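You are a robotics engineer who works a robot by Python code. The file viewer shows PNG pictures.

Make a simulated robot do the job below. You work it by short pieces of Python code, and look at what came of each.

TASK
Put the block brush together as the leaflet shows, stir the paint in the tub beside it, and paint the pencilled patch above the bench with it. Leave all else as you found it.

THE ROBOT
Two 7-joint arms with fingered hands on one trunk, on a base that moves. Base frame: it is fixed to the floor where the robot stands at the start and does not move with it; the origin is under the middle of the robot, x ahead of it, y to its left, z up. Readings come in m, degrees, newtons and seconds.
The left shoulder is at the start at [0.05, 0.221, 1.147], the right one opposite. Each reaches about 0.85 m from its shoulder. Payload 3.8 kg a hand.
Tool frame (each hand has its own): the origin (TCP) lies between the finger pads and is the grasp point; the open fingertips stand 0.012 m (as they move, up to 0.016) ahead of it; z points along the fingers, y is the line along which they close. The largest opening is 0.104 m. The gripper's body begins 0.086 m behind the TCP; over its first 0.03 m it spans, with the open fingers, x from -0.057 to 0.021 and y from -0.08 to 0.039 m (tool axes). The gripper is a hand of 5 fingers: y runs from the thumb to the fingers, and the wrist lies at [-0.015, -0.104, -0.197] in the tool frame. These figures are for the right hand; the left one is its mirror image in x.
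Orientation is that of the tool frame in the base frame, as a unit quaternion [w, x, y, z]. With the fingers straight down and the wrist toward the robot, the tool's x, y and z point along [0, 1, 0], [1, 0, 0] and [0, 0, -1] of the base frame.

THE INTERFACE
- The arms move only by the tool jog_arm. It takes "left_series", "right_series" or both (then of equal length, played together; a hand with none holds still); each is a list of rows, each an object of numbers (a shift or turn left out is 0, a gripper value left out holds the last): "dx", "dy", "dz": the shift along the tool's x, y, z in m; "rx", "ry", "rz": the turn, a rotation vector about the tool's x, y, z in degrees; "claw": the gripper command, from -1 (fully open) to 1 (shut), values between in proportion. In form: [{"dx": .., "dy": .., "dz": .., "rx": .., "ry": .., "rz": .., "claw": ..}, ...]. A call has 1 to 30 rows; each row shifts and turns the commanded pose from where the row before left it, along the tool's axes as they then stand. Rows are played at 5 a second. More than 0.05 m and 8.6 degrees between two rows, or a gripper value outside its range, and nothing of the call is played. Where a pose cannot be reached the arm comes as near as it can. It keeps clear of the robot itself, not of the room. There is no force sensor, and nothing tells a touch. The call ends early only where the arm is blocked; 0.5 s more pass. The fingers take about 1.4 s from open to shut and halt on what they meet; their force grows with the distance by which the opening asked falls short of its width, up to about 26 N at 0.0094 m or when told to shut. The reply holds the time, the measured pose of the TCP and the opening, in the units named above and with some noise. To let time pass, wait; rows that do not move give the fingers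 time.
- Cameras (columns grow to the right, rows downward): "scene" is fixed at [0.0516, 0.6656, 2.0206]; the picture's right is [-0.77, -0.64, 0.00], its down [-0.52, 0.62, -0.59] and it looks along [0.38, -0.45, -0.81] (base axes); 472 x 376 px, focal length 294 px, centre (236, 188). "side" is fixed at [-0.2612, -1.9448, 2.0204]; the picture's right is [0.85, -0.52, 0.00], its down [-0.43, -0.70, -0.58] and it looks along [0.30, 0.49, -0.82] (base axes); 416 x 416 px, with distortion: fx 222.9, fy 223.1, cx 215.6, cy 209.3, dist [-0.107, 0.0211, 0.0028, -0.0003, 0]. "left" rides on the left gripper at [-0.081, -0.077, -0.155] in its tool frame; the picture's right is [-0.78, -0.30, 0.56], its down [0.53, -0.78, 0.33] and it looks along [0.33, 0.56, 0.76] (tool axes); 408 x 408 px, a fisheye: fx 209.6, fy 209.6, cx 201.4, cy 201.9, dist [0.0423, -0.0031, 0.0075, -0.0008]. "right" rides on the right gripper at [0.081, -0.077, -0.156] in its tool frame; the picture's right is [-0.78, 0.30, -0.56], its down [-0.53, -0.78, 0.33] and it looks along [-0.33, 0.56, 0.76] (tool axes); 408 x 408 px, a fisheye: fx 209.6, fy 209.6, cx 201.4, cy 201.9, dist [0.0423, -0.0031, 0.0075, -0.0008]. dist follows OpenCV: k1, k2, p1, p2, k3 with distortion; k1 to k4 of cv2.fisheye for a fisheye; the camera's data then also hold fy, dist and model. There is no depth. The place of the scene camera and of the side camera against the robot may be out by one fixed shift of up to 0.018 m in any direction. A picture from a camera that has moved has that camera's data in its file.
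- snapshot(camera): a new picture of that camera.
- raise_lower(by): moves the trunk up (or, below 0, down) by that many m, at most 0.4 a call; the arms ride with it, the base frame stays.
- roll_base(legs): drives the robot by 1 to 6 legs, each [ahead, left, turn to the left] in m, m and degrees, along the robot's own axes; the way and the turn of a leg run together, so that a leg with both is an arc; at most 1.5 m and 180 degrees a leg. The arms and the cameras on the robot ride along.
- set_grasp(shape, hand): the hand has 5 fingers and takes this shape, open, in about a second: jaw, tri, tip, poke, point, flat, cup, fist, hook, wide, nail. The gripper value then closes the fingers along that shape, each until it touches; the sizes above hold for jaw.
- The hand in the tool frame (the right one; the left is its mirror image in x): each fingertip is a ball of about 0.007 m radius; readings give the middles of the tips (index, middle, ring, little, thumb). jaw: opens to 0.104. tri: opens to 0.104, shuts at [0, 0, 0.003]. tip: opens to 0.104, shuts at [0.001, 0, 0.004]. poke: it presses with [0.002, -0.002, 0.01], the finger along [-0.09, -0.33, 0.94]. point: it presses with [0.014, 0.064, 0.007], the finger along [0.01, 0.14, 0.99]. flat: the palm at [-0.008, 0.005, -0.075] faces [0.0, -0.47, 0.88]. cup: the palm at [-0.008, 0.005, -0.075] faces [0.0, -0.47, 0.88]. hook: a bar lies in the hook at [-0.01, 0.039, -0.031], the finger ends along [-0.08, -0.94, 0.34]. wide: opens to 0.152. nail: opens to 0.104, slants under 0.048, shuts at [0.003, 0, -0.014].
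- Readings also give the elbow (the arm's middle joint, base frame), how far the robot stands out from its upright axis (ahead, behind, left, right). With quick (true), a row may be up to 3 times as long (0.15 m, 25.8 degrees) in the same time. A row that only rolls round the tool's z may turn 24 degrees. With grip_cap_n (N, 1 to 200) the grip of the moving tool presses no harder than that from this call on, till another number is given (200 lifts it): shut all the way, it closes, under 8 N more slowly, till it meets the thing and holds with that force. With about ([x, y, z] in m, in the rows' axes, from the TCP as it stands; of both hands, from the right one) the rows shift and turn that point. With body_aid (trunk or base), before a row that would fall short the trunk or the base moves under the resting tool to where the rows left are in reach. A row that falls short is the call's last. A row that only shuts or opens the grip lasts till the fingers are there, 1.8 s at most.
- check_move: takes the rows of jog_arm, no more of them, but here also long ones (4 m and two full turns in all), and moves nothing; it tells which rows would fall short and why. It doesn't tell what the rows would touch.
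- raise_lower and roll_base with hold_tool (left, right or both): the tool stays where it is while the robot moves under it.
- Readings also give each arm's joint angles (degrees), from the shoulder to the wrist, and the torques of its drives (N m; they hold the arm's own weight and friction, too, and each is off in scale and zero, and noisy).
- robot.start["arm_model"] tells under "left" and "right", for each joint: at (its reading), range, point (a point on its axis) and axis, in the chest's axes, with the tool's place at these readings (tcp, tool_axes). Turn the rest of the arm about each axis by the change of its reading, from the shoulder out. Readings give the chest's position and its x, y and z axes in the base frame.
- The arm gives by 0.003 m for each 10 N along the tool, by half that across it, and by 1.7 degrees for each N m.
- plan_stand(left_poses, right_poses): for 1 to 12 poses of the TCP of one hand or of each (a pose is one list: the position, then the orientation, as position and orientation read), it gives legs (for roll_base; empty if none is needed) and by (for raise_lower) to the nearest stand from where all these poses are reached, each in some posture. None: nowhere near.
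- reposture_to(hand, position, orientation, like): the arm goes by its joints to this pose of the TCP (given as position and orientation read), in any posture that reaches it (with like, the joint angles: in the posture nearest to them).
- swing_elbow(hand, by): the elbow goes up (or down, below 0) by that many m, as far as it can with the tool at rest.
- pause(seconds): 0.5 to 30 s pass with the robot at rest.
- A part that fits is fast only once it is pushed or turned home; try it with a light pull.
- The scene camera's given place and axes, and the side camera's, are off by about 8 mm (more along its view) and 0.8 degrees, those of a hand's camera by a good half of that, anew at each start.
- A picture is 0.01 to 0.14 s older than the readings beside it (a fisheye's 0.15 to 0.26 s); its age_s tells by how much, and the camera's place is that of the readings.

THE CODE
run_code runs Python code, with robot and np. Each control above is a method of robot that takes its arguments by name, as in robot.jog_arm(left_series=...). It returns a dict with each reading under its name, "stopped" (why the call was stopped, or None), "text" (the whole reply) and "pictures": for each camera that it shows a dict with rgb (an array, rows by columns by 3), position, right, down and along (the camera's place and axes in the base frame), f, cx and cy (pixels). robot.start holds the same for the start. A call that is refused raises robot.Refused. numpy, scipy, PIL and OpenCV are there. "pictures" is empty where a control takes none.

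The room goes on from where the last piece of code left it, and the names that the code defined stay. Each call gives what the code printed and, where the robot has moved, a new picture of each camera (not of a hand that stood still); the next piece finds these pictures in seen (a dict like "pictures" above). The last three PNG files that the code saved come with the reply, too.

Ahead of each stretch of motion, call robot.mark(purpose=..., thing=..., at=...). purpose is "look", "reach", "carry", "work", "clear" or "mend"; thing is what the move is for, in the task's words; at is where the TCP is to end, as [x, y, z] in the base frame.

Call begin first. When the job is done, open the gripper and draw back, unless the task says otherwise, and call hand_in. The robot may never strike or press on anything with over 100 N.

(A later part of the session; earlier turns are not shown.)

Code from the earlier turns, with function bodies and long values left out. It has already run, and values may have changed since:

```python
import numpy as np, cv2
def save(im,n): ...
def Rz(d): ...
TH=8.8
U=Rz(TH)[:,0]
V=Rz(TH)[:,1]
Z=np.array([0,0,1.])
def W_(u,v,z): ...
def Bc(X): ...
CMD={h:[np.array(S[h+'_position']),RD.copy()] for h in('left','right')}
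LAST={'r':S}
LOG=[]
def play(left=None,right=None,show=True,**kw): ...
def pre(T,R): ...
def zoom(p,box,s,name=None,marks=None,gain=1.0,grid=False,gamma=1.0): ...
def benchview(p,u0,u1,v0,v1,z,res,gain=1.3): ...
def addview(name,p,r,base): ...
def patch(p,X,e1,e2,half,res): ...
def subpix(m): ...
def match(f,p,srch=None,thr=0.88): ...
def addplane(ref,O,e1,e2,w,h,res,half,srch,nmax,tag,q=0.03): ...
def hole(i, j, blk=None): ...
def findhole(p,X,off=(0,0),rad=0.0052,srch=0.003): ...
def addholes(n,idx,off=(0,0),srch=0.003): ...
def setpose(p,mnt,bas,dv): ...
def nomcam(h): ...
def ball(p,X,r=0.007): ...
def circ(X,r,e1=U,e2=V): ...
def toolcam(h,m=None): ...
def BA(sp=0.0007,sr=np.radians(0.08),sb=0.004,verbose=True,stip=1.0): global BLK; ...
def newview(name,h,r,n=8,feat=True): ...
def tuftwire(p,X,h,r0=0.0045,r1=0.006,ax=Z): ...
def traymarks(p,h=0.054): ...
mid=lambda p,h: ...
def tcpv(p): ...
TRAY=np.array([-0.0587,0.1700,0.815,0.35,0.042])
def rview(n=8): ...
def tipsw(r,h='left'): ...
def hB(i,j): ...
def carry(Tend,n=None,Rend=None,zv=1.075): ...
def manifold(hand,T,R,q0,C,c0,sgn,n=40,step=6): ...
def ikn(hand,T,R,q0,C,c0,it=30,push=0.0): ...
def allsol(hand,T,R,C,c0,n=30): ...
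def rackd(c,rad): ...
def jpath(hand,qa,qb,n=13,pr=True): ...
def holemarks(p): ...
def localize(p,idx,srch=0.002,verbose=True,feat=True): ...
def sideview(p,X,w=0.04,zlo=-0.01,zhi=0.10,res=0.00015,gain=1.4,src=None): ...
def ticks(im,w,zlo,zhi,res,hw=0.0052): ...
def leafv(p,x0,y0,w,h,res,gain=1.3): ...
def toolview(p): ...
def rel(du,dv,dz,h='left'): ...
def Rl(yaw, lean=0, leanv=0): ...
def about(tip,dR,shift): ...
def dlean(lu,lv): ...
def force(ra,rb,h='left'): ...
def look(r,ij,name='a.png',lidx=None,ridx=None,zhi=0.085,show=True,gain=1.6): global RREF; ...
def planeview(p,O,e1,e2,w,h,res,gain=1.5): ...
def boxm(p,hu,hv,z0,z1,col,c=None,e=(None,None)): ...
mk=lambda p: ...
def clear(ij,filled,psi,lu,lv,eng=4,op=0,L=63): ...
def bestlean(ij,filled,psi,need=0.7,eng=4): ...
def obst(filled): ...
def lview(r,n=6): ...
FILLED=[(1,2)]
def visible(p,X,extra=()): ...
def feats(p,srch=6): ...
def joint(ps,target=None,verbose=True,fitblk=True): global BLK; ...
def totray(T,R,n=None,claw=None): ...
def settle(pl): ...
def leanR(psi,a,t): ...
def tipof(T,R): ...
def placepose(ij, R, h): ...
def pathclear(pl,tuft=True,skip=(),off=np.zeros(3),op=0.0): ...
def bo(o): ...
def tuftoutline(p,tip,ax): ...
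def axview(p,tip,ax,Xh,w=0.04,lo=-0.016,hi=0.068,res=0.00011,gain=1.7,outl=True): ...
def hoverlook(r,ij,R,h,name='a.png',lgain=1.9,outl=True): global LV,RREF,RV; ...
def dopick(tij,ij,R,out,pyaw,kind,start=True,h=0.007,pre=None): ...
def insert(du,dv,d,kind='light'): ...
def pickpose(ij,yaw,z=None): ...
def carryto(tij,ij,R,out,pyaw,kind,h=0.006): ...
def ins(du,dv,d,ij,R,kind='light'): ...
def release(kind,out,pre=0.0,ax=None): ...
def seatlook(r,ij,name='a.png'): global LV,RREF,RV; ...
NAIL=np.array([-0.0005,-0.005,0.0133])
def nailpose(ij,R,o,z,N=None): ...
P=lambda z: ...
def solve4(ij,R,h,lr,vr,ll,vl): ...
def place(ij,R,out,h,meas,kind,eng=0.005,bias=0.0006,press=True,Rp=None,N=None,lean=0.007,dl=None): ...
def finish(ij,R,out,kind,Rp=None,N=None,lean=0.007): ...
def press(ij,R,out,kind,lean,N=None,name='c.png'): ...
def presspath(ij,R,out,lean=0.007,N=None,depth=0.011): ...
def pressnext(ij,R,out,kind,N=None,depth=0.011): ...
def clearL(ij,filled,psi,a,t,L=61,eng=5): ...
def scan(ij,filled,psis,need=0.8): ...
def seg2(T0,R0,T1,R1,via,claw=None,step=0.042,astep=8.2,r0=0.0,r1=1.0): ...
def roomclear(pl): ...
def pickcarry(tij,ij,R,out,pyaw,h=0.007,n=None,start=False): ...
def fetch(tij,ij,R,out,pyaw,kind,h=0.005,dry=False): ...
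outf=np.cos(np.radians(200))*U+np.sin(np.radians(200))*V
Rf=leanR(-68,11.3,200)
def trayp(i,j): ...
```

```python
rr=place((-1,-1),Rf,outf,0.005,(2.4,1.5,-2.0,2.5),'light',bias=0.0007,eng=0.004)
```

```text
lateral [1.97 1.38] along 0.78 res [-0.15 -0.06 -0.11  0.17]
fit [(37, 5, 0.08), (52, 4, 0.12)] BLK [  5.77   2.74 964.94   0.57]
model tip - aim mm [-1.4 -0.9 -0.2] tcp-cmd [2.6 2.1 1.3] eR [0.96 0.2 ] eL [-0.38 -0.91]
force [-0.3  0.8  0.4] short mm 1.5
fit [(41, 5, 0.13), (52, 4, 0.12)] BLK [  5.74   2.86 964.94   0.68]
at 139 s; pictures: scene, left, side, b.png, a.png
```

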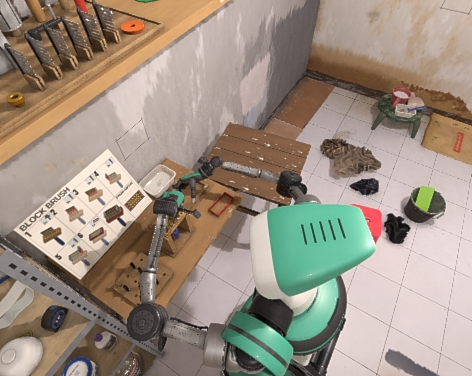

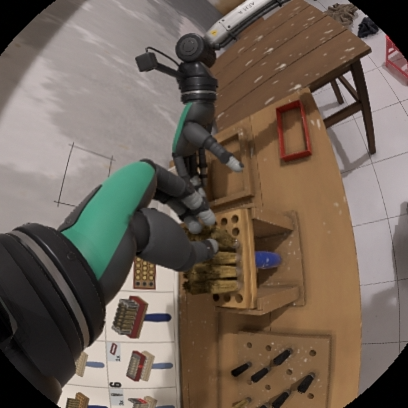

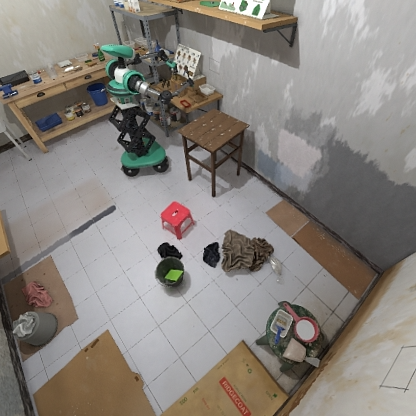

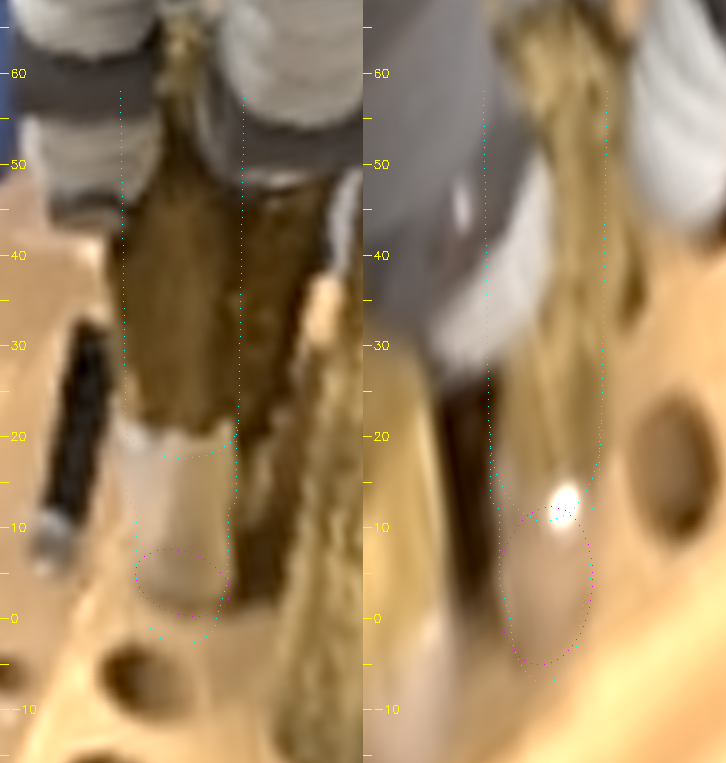

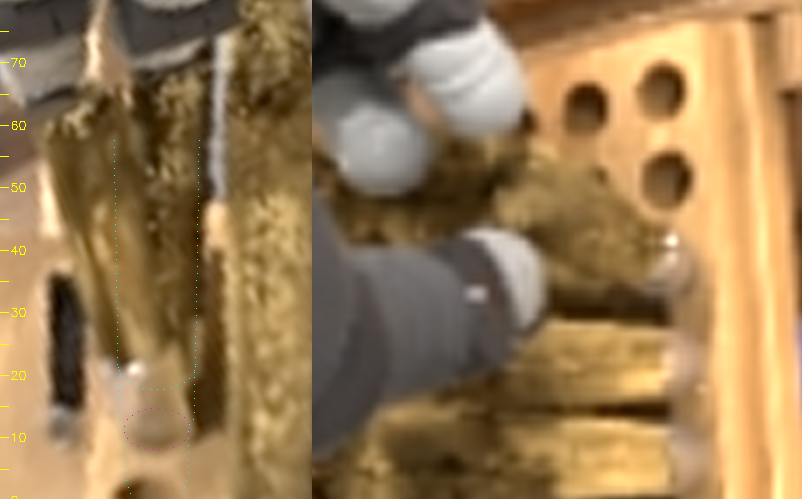

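```python
Trel,Rrel=LOG[-2][1]['left']; T,R=CMD['left']; ax=Rf[:,2]
robot.mark(purpose='mend',thing='light tuft left leaning in its hole',at=Trel.tolist())
r_=play([[Trel-0.008*ax,R,None],[Trel-0.001*ax,R,None],[Trel,R,None],[Trel,R,1.0]],grip_cap_n=8); print(r_['left_fingertips'])
hoverlook(r_,(-1,-1),Rf,-0.004);
```

```text
t 140.9 stopped None chest [0.0787, 0.3331, 1.1521] base [0.0692, 0.3319, 9.0]
left B [-0.0261 -0.0188  1.0203] err mm [ 1.7 -0.3 -0.2] deg [ 0.06 -0.24  0.16] w 0.0081 q [95.4, 23.2, -75.9, 90.8, 77.5, -65.2, -2.4]
[[-0.0098, 0.011, 0.0036], [0.0091, 0.0106, 0.0027], [0.0248, -0.0065, -0.0599], [0.0358, -0.0085, -0.0672], [0.0002, -0.0098, 0.0033]]
fit [(39, 5, 0.16), (50, 4, 0.12)] BLK [  5.76   2.79 964.94   0.45]
model tip - aim mm [-0.4 -0.9 -1.7] tcp-cmd [ 3.6  2.3 -0.2] eR [0.96 0.2 ] eL [-0.39 -0.91]
at 141 s; pictures: scene, left, side, a.png
```

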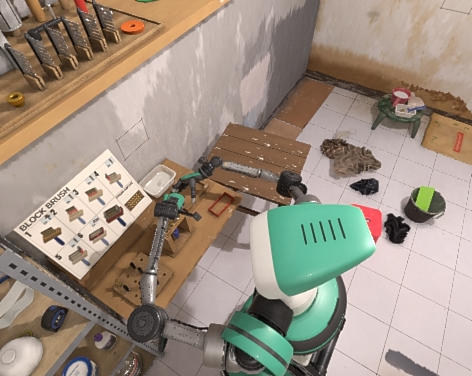

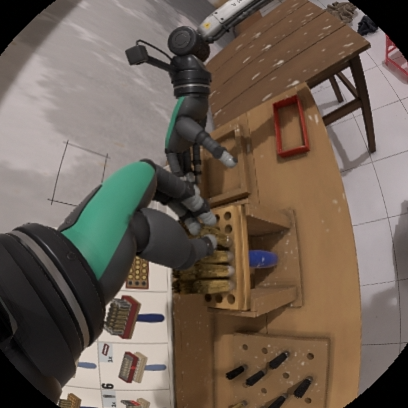

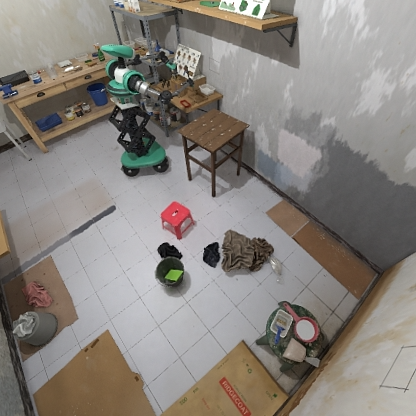

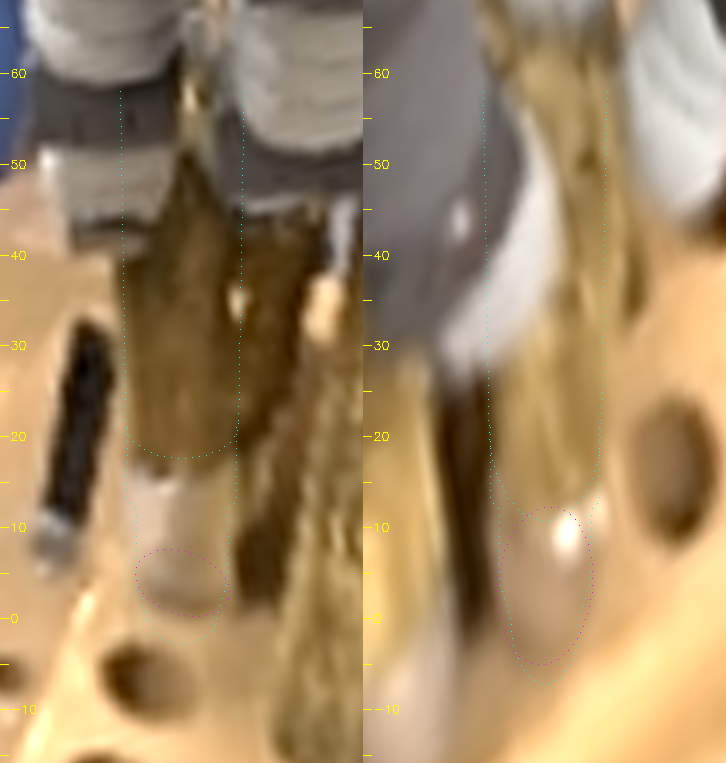

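```python
T,R=CMD['left']; T1=T+0.0005*U+0.002*V+0.001*Rf[:,2]
robot.mark(purpose='carry',thing='light tuft into its hole',at=T1.tolist()); play([[T1,R,None]],show=False)
rr=finish((-1,-1),Rf,outf,'light')
```

```text
fit [(40, 5, 0.09), (51, 4, 0.13)] BLK [  5.72   2.88 964.94   0.62]
at 144 s; pictures: scene, left, side, a.png
```

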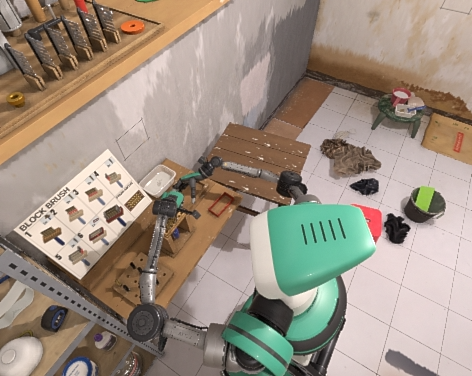

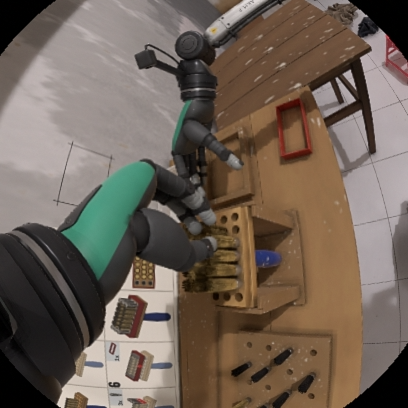

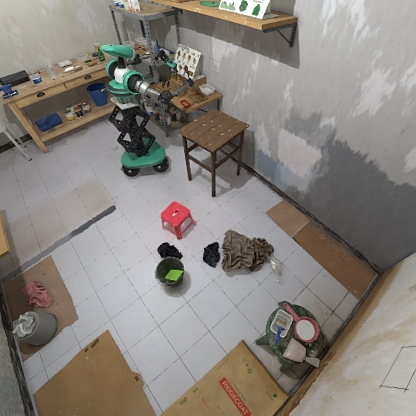

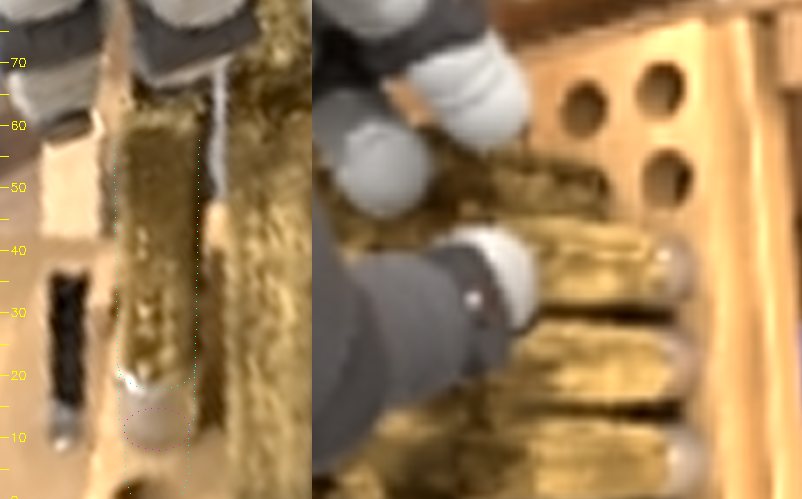

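```python
FILLED.append((-1,-1)); OFFB=np.array([0.0027,0.0022,0.0002])
def place(ij,R,out,h,meas,kind,eng=0.0055,bias=0.0005):
    lat,da=solve4(ij,R,h,*meas); T,Rc=CMD['left']; ax=R[:,2]
    T1=T-lat+bias*out; d=h+da+eng; z0=(Bc(tcpv(LV)[0])-Bc(CMD['left'][0]))[2]
    pl=[[T1+ax*0.001,Rc,None],[T1+ax*(d-eng-0.001),Rc,None],[T1+ax*(d-0.002),Rc,None],[T1+ax*d,Rc,None]]
    robot.mark(purpose='carry',thing=kind+' tuft into its hole',at=pl[-1][0].tolist())
    r0=LAST['r']; r=play(pl,show=False); F=force(r0,r); hoverlook(r,ij,R,-eng,name='b.png'); z1=(Bc(tcpv(LV)[0])-Bc(CMD['left'][0]))[2]
    print('force',F,'short mm',round((z1-z0)*1000,1))
    if F[2]>2.8 or z1-z0>0.0022: print('NOT RELEASED'); return r
    if z1-z0>0.0005:
        T,Rc=CMD['left']; play([[T+ax*(z1-z0+0.0005),Rc,None]],show=False)
    return finish(ij,R,out,kind)
Rf=leanR(-68,10.5,198)
rh=fetch((3,3),(-1,-2),Rf,outf,0,'light')
```

```text
15 20 clear (np.float64(0.0029), 13) (np.float64(0.0053), 19) 0.021 every row is in reach
grip 0.0037 [ 0.0077  0.0077 -0.0132] [ 1.5  0.5 -0.4]
t 152.5 stopped None chest [0.0795, 0.3347, 1.1513] base [0.0692, 0.3319, 9.0]
left B [-0.023  -0.0338  1.0288] err mm [ 3.7  0.1 -2.1] deg [-0.03  0.2   0.28] w 0.0042 q [96.9, 20.1, -76.0, 87.2, 79.5, -65.4, -3.1]
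fit [(43, 2, 0.09), (51, 3, 0.07)] BLK [  5.71   2.99 964.94   0.55]
model tip - aim mm [ 1.2 -0.5 -1.8] tcp-cmd [ 3.8  1.9 -1.6] eR [0.96 0.21] eL [-0.41 -0.9 ]
at 153 s; pictures: scene, left, side, a.png
```

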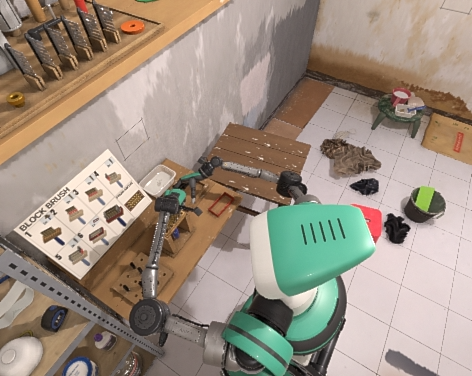

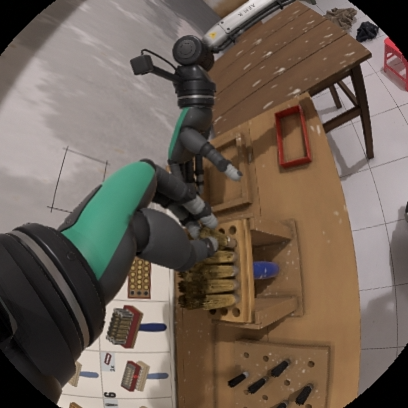

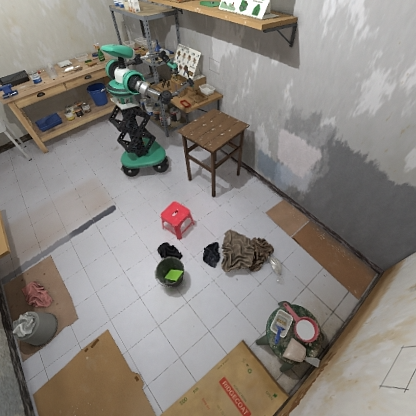

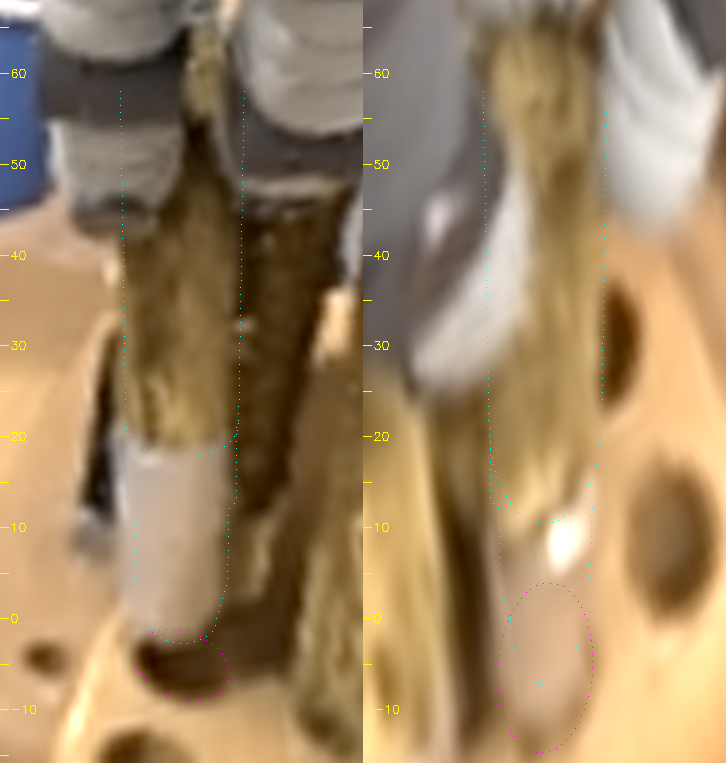

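```python
def place(ij,R,out,h,meas,kind,eng=0.0055,bias=0.0005,dl=None):
    lat,da=solve4(ij,R,h,*meas); T,Rc=CMD['left']; ax=R[:,2]
    if dl is not None: T,Rc=about(tipof(T,Rc),dlean(*dl),np.zeros(3))
    T1=T-lat+bias*out; d=h+da+eng; z0=(Bc(tcpv(LV)[0])-Bc(CMD['left'][0]))[2]
    pl=[[T1+ax*0.001,Rc,None],[T1+ax*(d-eng-0.001),Rc,None],[T1+ax*(d-0.002),Rc,None],[T1+ax*d,Rc,None]]
    robot.mark(purpose='carry',thing=kind+' tuft into its hole',at=pl[-1][0].tolist())
    r0=LAST['r']; r=play(pl,show=False); F=force(r0,r); hoverlook(r,ij,R,-eng,name='b.png'); z1=(Bc(tcpv(LV)[0])-Bc(CMD['left'][0]))[2]
    print('force',F,'short mm',round((z1-z0)*1000,1))
    if F[2]>2.8 or z1-z0>0.0024: print('NOT RELEASED'); return r
    if z1-z0>0.0005:
        T,Rc=CMD['left']; play([[T+ax*(z1-z0+0.0005),Rc,None]],show=False)
    return finish(ij,R,out,kind)
rr=place((-1,-2),Rf,outf,0.005,(-1.3,0.3,-0.35,-2.7),'light',bias=0.0003,dl=(-1.5,0))
```

```text
lateral [-1.33  0.86] along -0.4 res [ 0.17  0.07  0.14 -0.2 ]
fit [(38, 2, 0.05), (53, 3, 0.08)] BLK [  5.51   2.82 964.94   0.67]
model tip - aim mm [ 3.3 -1.6 -0.6] tcp-cmd [ 4.5  1.4 -1. ] eR [0.96 0.21] eL [-0.38 -0.92]
force [-1.4  0.9  1.4] short mm 0.6
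fit [(40, 2, 0.09), (52, 3, 0.05)] BLK [  5.7    2.93 964.94   0.67]
at 156 s; pictures: scene, left, side, b.png, a.png
```

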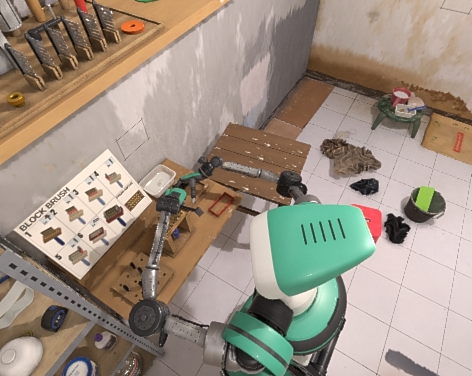

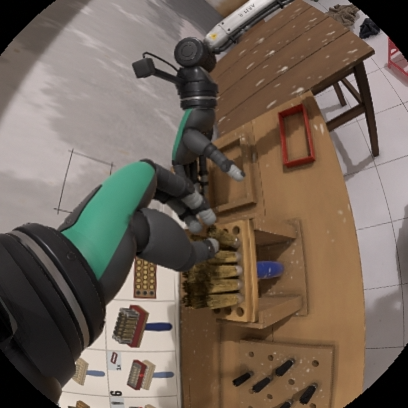

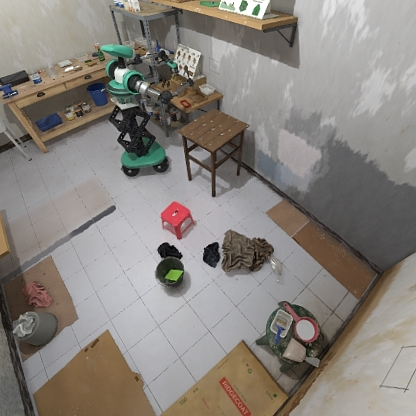

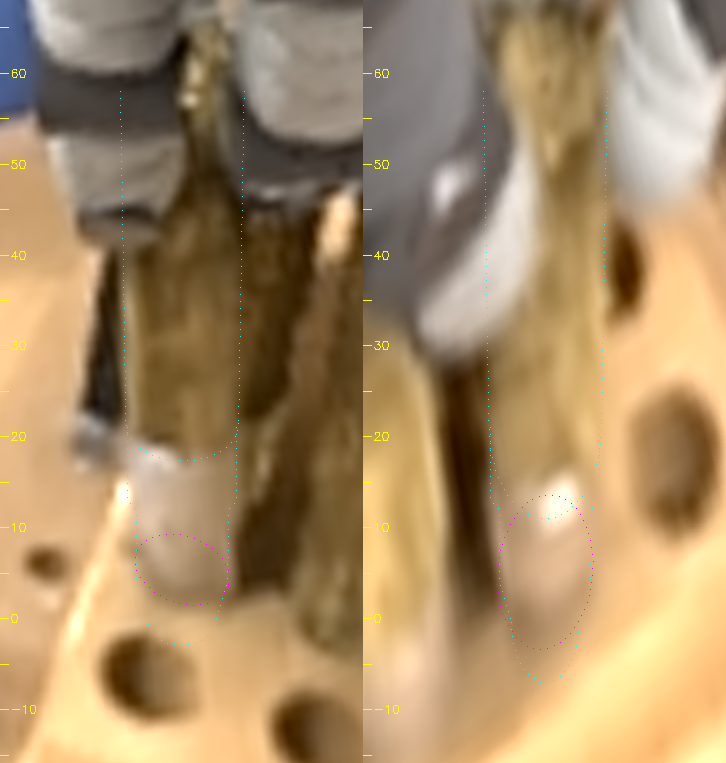

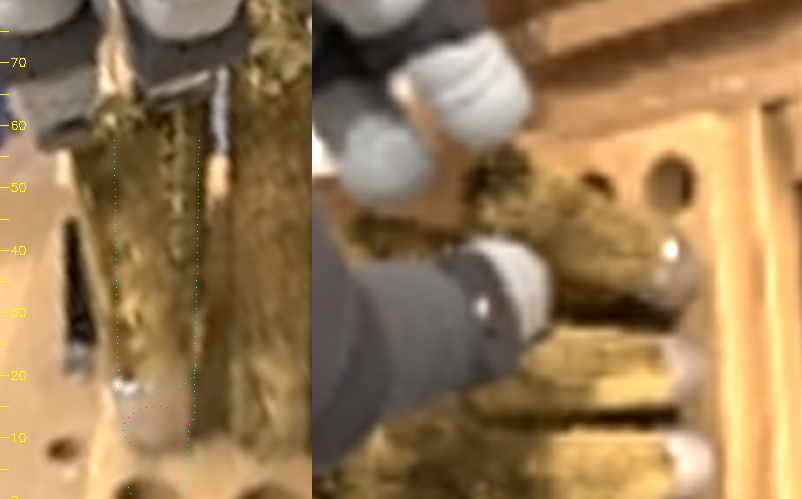

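```python
import time
print(FILLED,CMD['left'][0],Bc(CMD['left'][0]))
```

```text
[(1, 2), (1, 1), (1, 0), (1, -1), (1, -2), (-1, 2), (-1, 1), (-1, 0), (-1, -1)] [0.6193 0.3388 1.0357] [-0.0263 -0.0346  1.0357]
at 156 s; pictures: none, as the robot has not moved
```

```python
r=LAST['r']
seatlook(r,(-1,-2),'a.png')
save(LV['rgb'],'b.png'); save(RV['rgb'],'c.png')
print(np.round(np.array(r['left_fingertips']),4), r['left_gripper_width'], outf, Rf)
```

```text
fit [(40, 2, 0.1), (53, 3, 0.05)] BLK [  5.69   2.95 964.94   0.67]
[[-0.0074  0.0132  0.0033]
 [ 0.0092  0.0123  0.0041]
 [ 0.0249 -0.0077 -0.0564]
 [ 0.0356 -0.0095 -0.0632]
 [ 0.     -0.0143  0.0025]] 0.0134 [-0.8763 -0.4818 -0.    ] [[ 0.8384  0.5201  0.1627]
 [ 0.5138 -0.854   0.0822]
 [ 0.1816  0.0147 -0.9833]]
at 156 s; pictures: a.png, b.png, c.png
```

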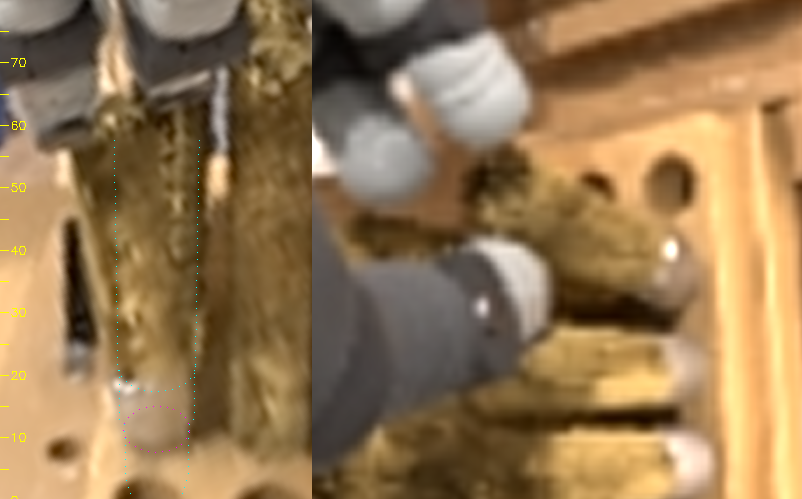

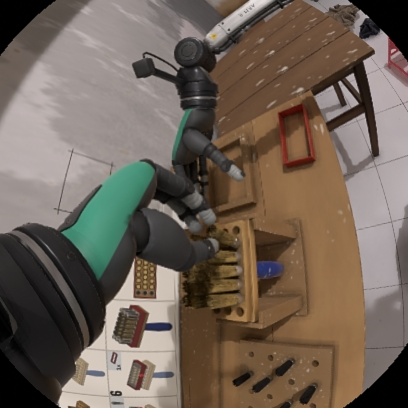

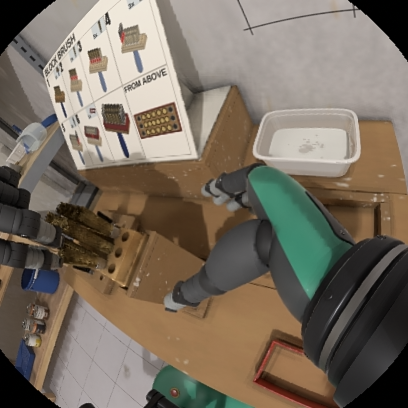

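```python
NM=np.array([0.009,0.0055,0.013])
T,Rr=tcpv(LV); print('tcp-cmd',np.round((Bc(T)-Bc(CMD['left'][0]))*1000,1),'nail now',np.round((Bc(T+Rr@NM)-hB(-1,-2))*1000,1))
PB=np.array([0.0,0.0,0.0])
ij=(-1,-2)
pl=presspath(ij,Rf,outf,lean=0.007,N=NM)
for P_ in pl: print(np.round((Bc(P_[0])-Bc(CMD['left'][0]))*1000,1),P_[2])
print(OFFB)
```

```text
tcp-cmd [ 3.2  2.4 -2.1] nail now [ 1.8 -2.9 58. ]
[0.  0.  5.6] None
[-7.5  0.7  5.6] 1.0
[-7.5  0.7  4.1] None
[-6.5  1.1 -1.9] None
[-3.5  2.2 -5.4] None
[-1.4  3.  -7.9] None
[ -1.4   3.  -17.9] None
[ -1.4   3.  -17.9] None
[0.0027 0.0022 0.0002]
at 156 s; pictures: none, as the robot has not moved
```

```python
r=LAST['r']; print('reading-cmd',np.round((Bc(np.array(r['left_position']))-Bc(CMD['left'][0]))*1000,1))
robot.mark(purpose='work',thing='press the light tuft home',at=pl[-1][0].tolist())
pa=[[pl[0][0]+0.001*Z,pl[0][1],None],[pl[1][0]+0.001*Z,pl[1][1],1.0],[pl[2][0],pl[2][1],None],[pl[2][0],pl[2][1],None]]
r=play(pa,show=False); RFREE=r
seatlook(r,ij,'a.png'); T,Rr=tcpv(LV)
print('tcp-cmd',np.round((Bc(T)-Bc(CMD['left'][0]))*1000,1),'nail now',np.round((Bc(T+Rr@NM)-hB(-1,-2))*1000,1)); print(np.round(np.array(r['left_fingertips']),4))
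print('reading-cmd',np.round((Bc(np.array(r['left_position']))-Bc(CMD['left'][0]))*1000,1))
```

```text
reading-cmd [ 2.9 -0.8 -0.6]
fit [(37, 3, 0.11), (51, 3, 0.09)] BLK [  5.63   2.76 964.94   0.62]
tcp-cmd [ 3.6  2.  -1.6] nail now [-5.5 -2.4 62.2]
[[-0.0083  0.0046  0.0027]
 [ 0.0093  0.0025  0.0037]
 [ 0.0249 -0.0077 -0.0564]
 [ 0.0361 -0.008  -0.0622]
 [-0.0006 -0.0048  0.0031]]
reading-cmd [ 2.3  0.5 -1.1]
at 157 s; pictures: scene, left, side, a.png
```

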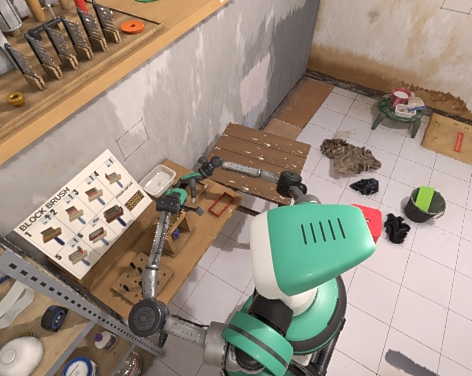

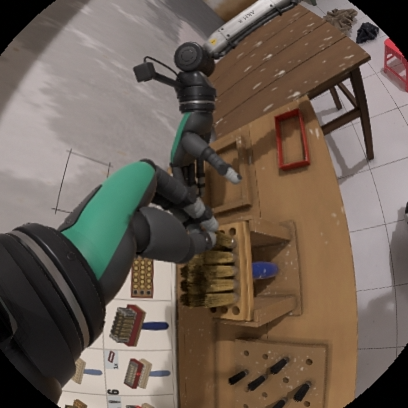

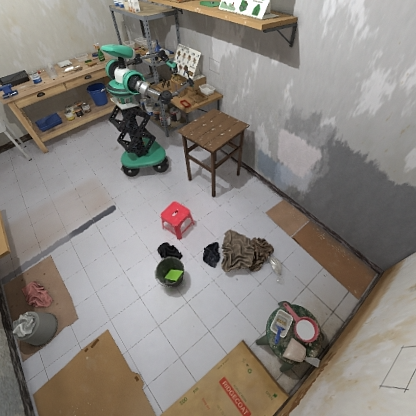

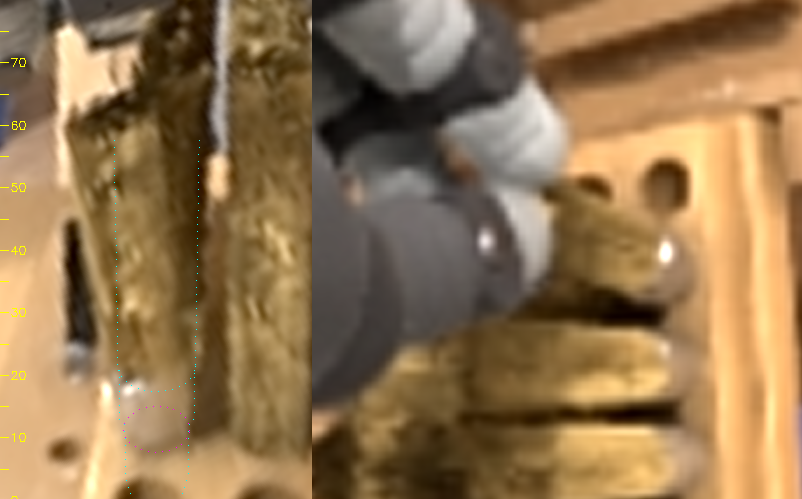

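```python
NM=np.array([0.0093,0.0025,0.0137]); OFFB=np.array([0.0030,0.0020,-0.0008])
P=lambda o,z:nailpose(ij,Rf,outf*o,z,NM)
pl=[[P(0.0075,0.061),Rf,None],[P(0.006,0.058),Rf,None],[P(0.003,0.0545),Rf,None],[P(0.0005,0.052),Rf,None],[P(0.0005,0.043),Rf,None],[P(0.0005,0.043),Rf,None]]
r=play(pl,show=False); seatlook(r,ij,'a.png'); T,Rr=tcpv(LV)
print('force',force(RFREE,r),'nail',np.round((Bc(T+Rr@NM)-hB(*ij))*1000,1)); print(np.round(np.array(r['left_fingertips']),4))
```

```text
fit [(43, 2, 0.08), (52, 3, 0.04)] BLK [  5.67   2.88 964.94   0.6 ]
force [ 1.9 -0.1 11. ] nail [ 0.8 -0.6 49.8]
[[-0.0084  0.0025  0.0038]
 [ 0.0084  0.0002  0.0026]
 [ 0.0245 -0.0053 -0.0649]
 [ 0.0376 -0.0058 -0.0707]
 [-0.0011 -0.0042  0.0031]]
at 159 s; pictures: scene, left, side, a.png
```

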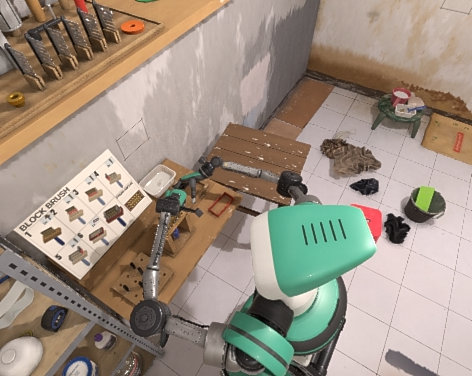

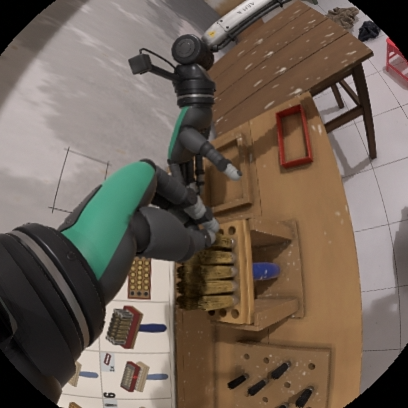

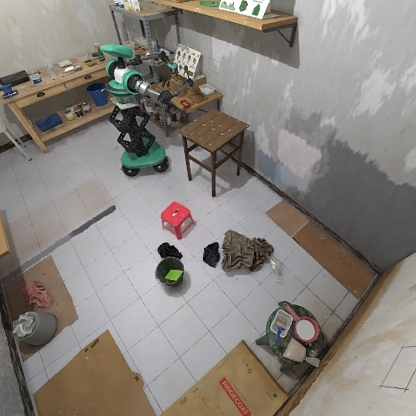

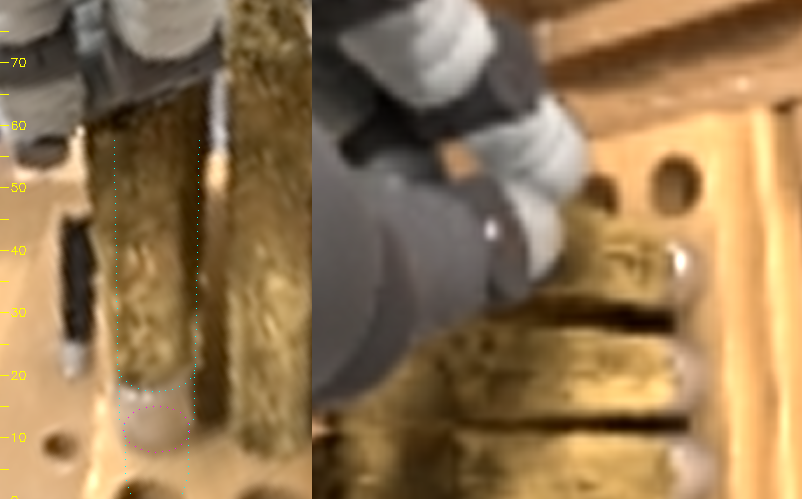

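```python
r=play([[P(0.0005,0.040),Rf,None]],show=False); print('force',force(RFREE,r)); FILLED.append(ij)
def pressnext(ij,R,out,kind,N=None,depth=0.013):
    T,R0=CMD['left']; P=lambda z:nailpose(ij,R,0.0005*out,z,N)
    pl=[[T+0.017*Z,R0,None],[P(0.058),R,None],[P(0.052),R,None],[P(0.053-depth),R,None],[P(0.053-depth),R,None]]
    robot.mark(purpose='work',thing='press the '+kind+' tuft home',at=pl[-1][0].tolist())
    r=play(pl,show=False); p=lview(r); joint([p],fitblk=False,verbose=False); T,Rr=tcpv(p); nl=(Bc(T+Rr@(NAIL if N is None else N))-hB(*ij))*1000; F=force(RFREE,r)
    print('press',ij,'force',F,'nail',np.round(nl,1)); return 11<F[2]<25 and 47.5<nl[2]<53.2 and np.hypot(*nl[:2])<5
for ij in [(-1,-1),(-1,0),(-1,1),(-1,2)]:
    if not pressnext(ij,Rf,outf,'light',NM): print('check',ij); break
seatlook(LAST['r'],ij,'a.png')
```

```text
force [ 1.4 -1.4 15. ]
press (-1, -1) force [ 3.1 -7.9 10.7] nail [-1.  -3.1 47.9]
check (-1, -1)
fit [(37, 3, 0.1), (50, 3, 0.15)] BLK [  5.67   3.03 964.94   0.61]
at 160 s; pictures: scene, left, side, a.png
```

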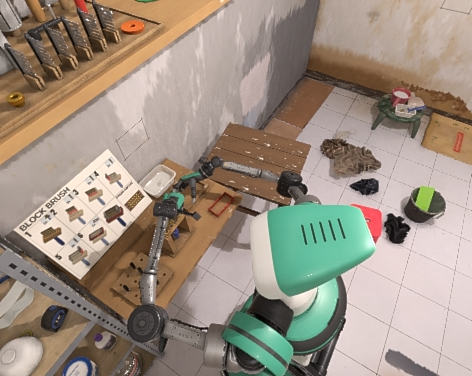

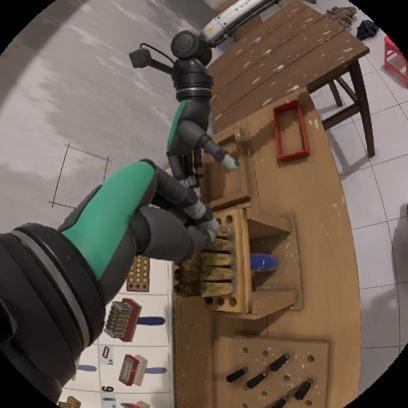

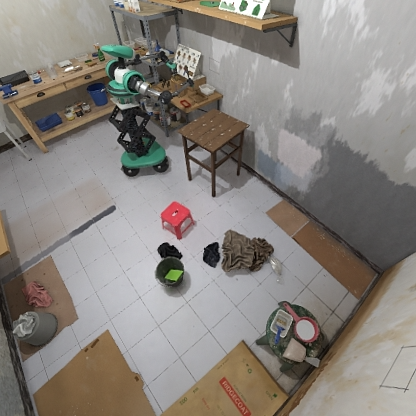

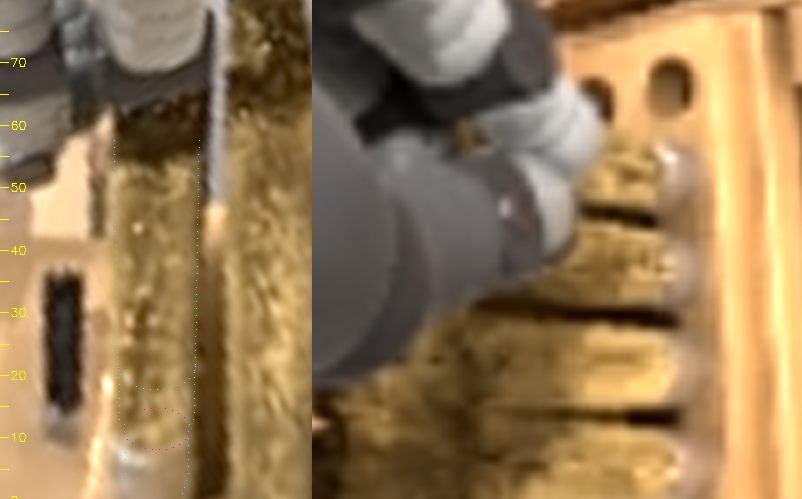

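```python
PB=np.array([0.0003,0.002,0.0])
for ij in [(-1,-1),(-1,0),(-1,1),(-1,2)]:
    if not pressnext(ij,Rf,outf,'light',NM): print('check',ij); break
seatlook(LAST['r'],ij,'a.png')
```

```text
press (-1, -1) force [ 2.2 -2.7  9.4] nail [ 0.8  0.8 47.8]
check (-1, -1)
fit [(41, 3, 0.06), (49, 3, 0.14)] BLK [  5.66   3.07 964.94   0.69]
at 162 s; pictures: scene, left, side, a.png
```

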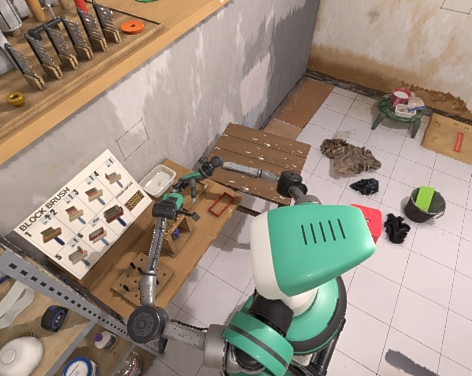

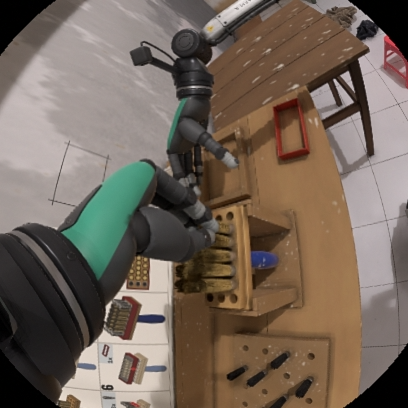

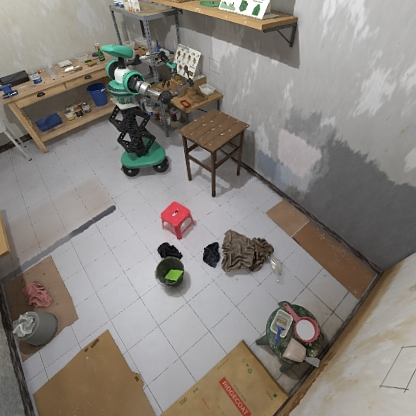

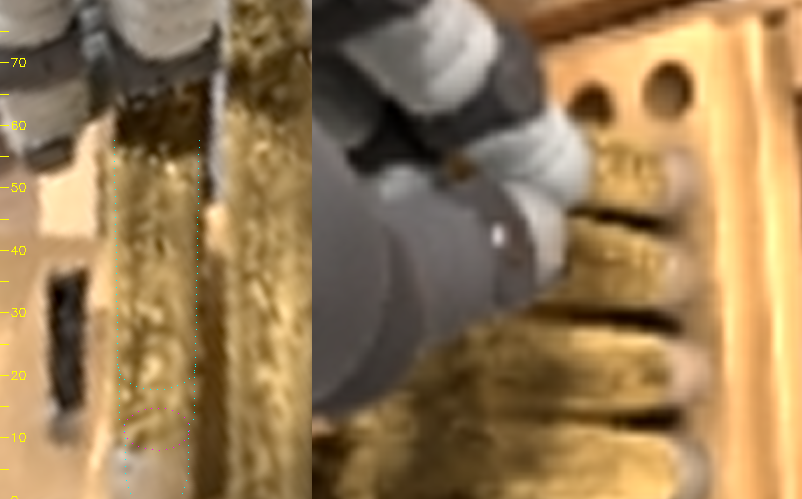

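```python
T,R0=CMD['left']; r=play([[T-0.005*Z,R0,None]],show=False); print(force(RFREE,r)); print(np.round(np.array(r['left_fingertips']),4))
p=lview(r,10); joint([p],fitblk=False); T,Rr=tcpv(p); print(np.round((Bc(T+Rr@NM)-hB(-1,-1))*1000,1))
O=hole(-1,3)-0.006*U+0.04*Z+0.008*V
im=planeview(p,O,-V,-Z,0.116,0.06,0.00013,gain=1.8); 
for z in (0,0.005,0.01,0.015): cv2.line(im,(0,int((0.04-z)/0.00013)),(im.shape[1],int((0.04-z)/0.00013)),(0,255,255),1)
save(im,'a.png')
```

```text
[ 5.2 -4.2 15.5]
[[-0.0093  0.0043  0.0036]
 [ 0.0105 -0.0032 -0.0018]
 [ 0.0245 -0.0053 -0.0649]
 [ 0.0376 -0.0058 -0.0707]
 [-0.0011 -0.0042  0.0031]]
fit [(42, 3, 0.01)] BLK [  5.66   3.07 964.94   0.69]
[ 0.3 -0.  45.9]
at 162 s; pictures: scene, side, a.png
```

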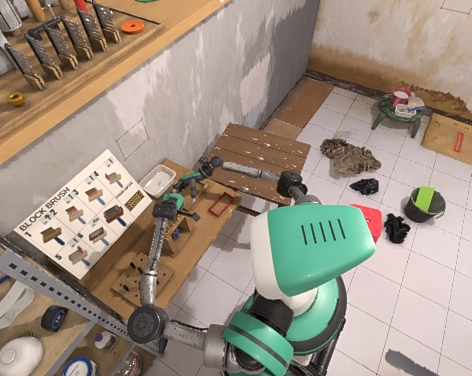

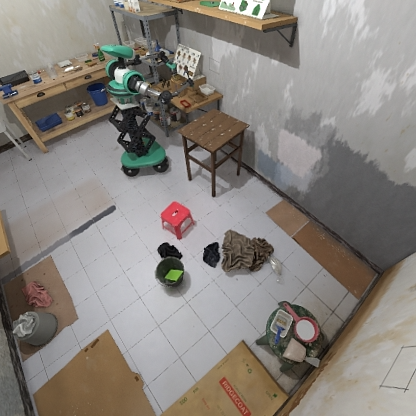

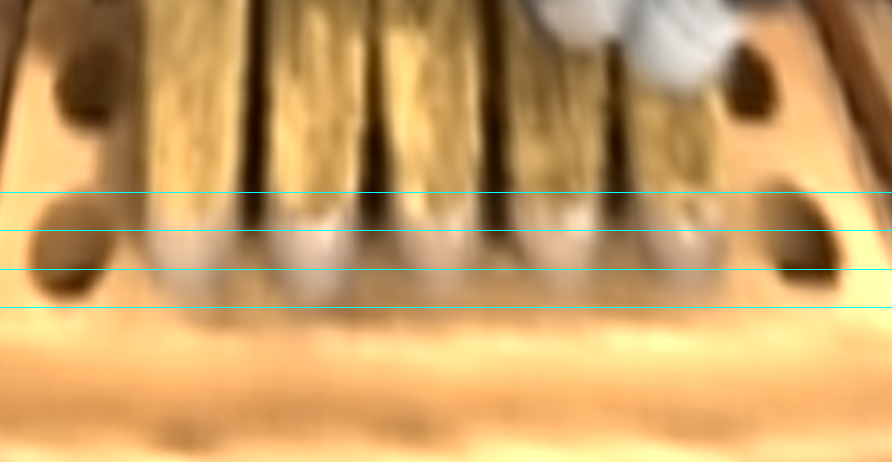

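```python
def pressnext(ij,R,out,kind,N=None,depth=0.013):
    T,R0=CMD['left']; P=lambda z:nailpose(ij,R,0.0005*out,z,N)
    pl=[[np.r_[T[:2],P(0.058)[2]],R0,None],[P(0.058),R,None],[P(0.052),R,None],[P(0.053-depth),R,None],[P(0.053-depth),R,None]]
    robot.mark(purpose='work',thing='press the '+kind+' tuft home',at=pl[-1][0].tolist())
    r=play(pl,show=False); p=lview(r); joint([p],fitblk=False,verbose=False); T,Rr=tcpv(p); nl=(Bc(T+Rr@(NAIL if N is None else N))-hB(*ij))*1000; F=force(RFREE,r)
    print('press',ij,'force',F,'nail',np.round(nl,1),np.round(np.array(r['left_fingertips'])[[0,1,4]]*1000,1).tolist()); return 12<F[2]<25 and 44<nl[2]<53.2 and np.hypot(*nl[:2])<5
for ij in [(-1,0),(-1,1),(-1,2)]:
    if not pressnext(ij,Rf,outf,'light',NM,depth=0.017): print('check',ij); break
seatlook(LAST['r'],ij,'a.png')
```

```text
press (-1, 0) force [ 4.8 -9.2 14.1] nail [-0.5 -0.2 45.5] [[-9.3, 4.3, 3.6], [10.5, -3.2, -1.8], [-1.4, -3.6, 2.4]]
press (-1, 1) force [ 1.9 -1.6 13.2] nail [-0.5  0.3 45.2] [[-9.3, 4.3, 3.6], [9.4, -5.0, -0.8], [-1.4, -3.6, 2.4]]
press (-1, 2) force [ 1.8 -1.4 13.2] nail [ 1.   0.4 44.9] [[-9.3, 4.3, 3.6], [9.4, -5.0, -0.8], [-1.4, -3.6, 2.4]]
fit [(39, 4, 0.08), (49, 3, 0.1)] BLK [  5.92   3.15 964.94   0.35]
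at 166 s; pictures: scene, left, side, a.png
```

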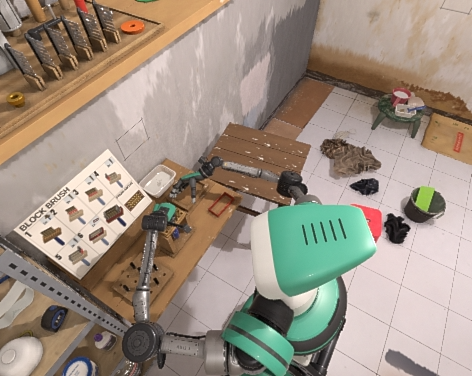

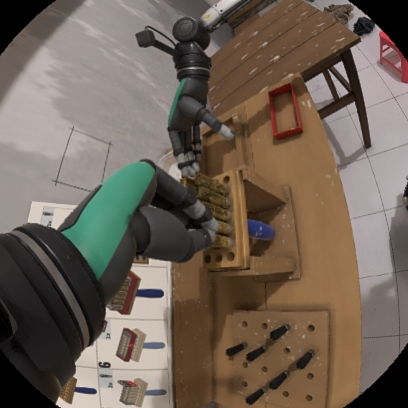

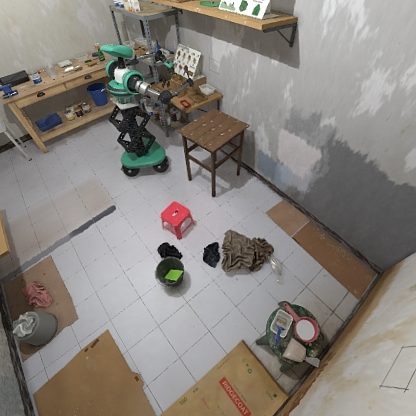

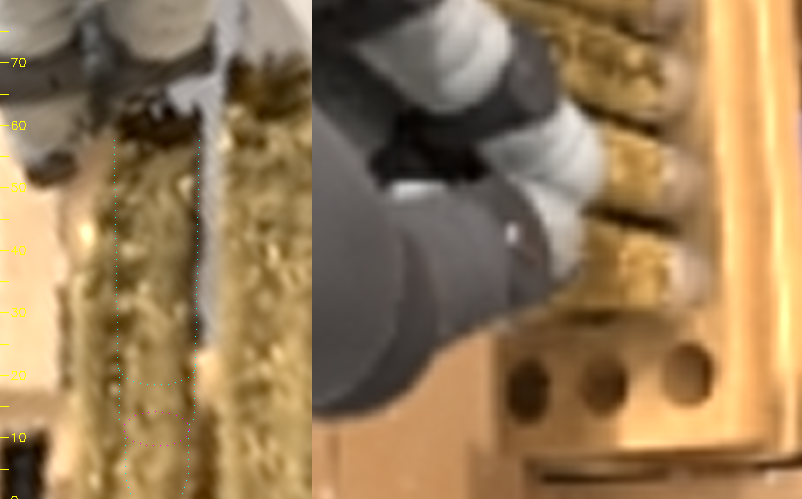

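```python
F0=list(FILLED); print(F0)
psis=[-75,-60,-45,-30,-15,0,15,30]
print('mid',scan((0,3),F0,psis))
print('back',scan((1,3),F0+[(0,3)],psis))
print('front',scan((-1,3),F0+[(0,3),(1,3)],psis))
print('alt back first',scan((1,3),F0,psis))
print('alt front',scan((-1,3),F0+[(1,3)],psis))
print('alt mid last',scan((0,3),F0+[(1,3),(-1,3)],psis))
```

```text
[(1, 2), (1, 1), (1, 0), (1, -1), (1, -2), (-1, 2), (-1, 1), (-1, 0), (-1, -1), (-1, -2)]
mid [(-75, 12.0, 120), (-60, 14.5, 50), (-45, 12.0, 60), (-30, 10.0, 70), (-15, 7.0, 80), (0, 4.5, 100), (15, 2.0, 120), (30, 4.5, 60)]
back [(-75, 12.0, 70), (-60, 12.5, 90), (-45, 12.0, 70), (-30, 9.5, 50), (-15, 9.5, 60), (0, 12.5, 0), (15, 12.5, 10), (30, 11.5, 30)]
front [(-75, 10.0, 140), (-60, 12.0, 150), (-45, 14.0, 120), (-30, 12.0, 110), (-15, 11.0, 120), (0, 11.0, 140), (15, 11.5, 150), (30, 11.5, 170)]
alt back first [(-75, 9.5, 100), (-60, 12.0, 120), (-45, 12.0, 70), (-30, 9.5, 50), (-15, 6.0, 40), (0, 2.5, 40), (15, 2.0, 90), (30, 6.5, 80)]
alt front [(-75, 8.0, 140), (-60, 12.0, 140), (-45, 12.0, 80), (-30, 11.0, 100), (-15, 9.0, 100), (0, 6.0, 110), (15, 3.0, 100), (30, 0.0, 350)]
alt mid last [(-30, 12.0, 100), (-15, 13.5, 110)]
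at 166 s; pictures: none, as the robot has not moved
```

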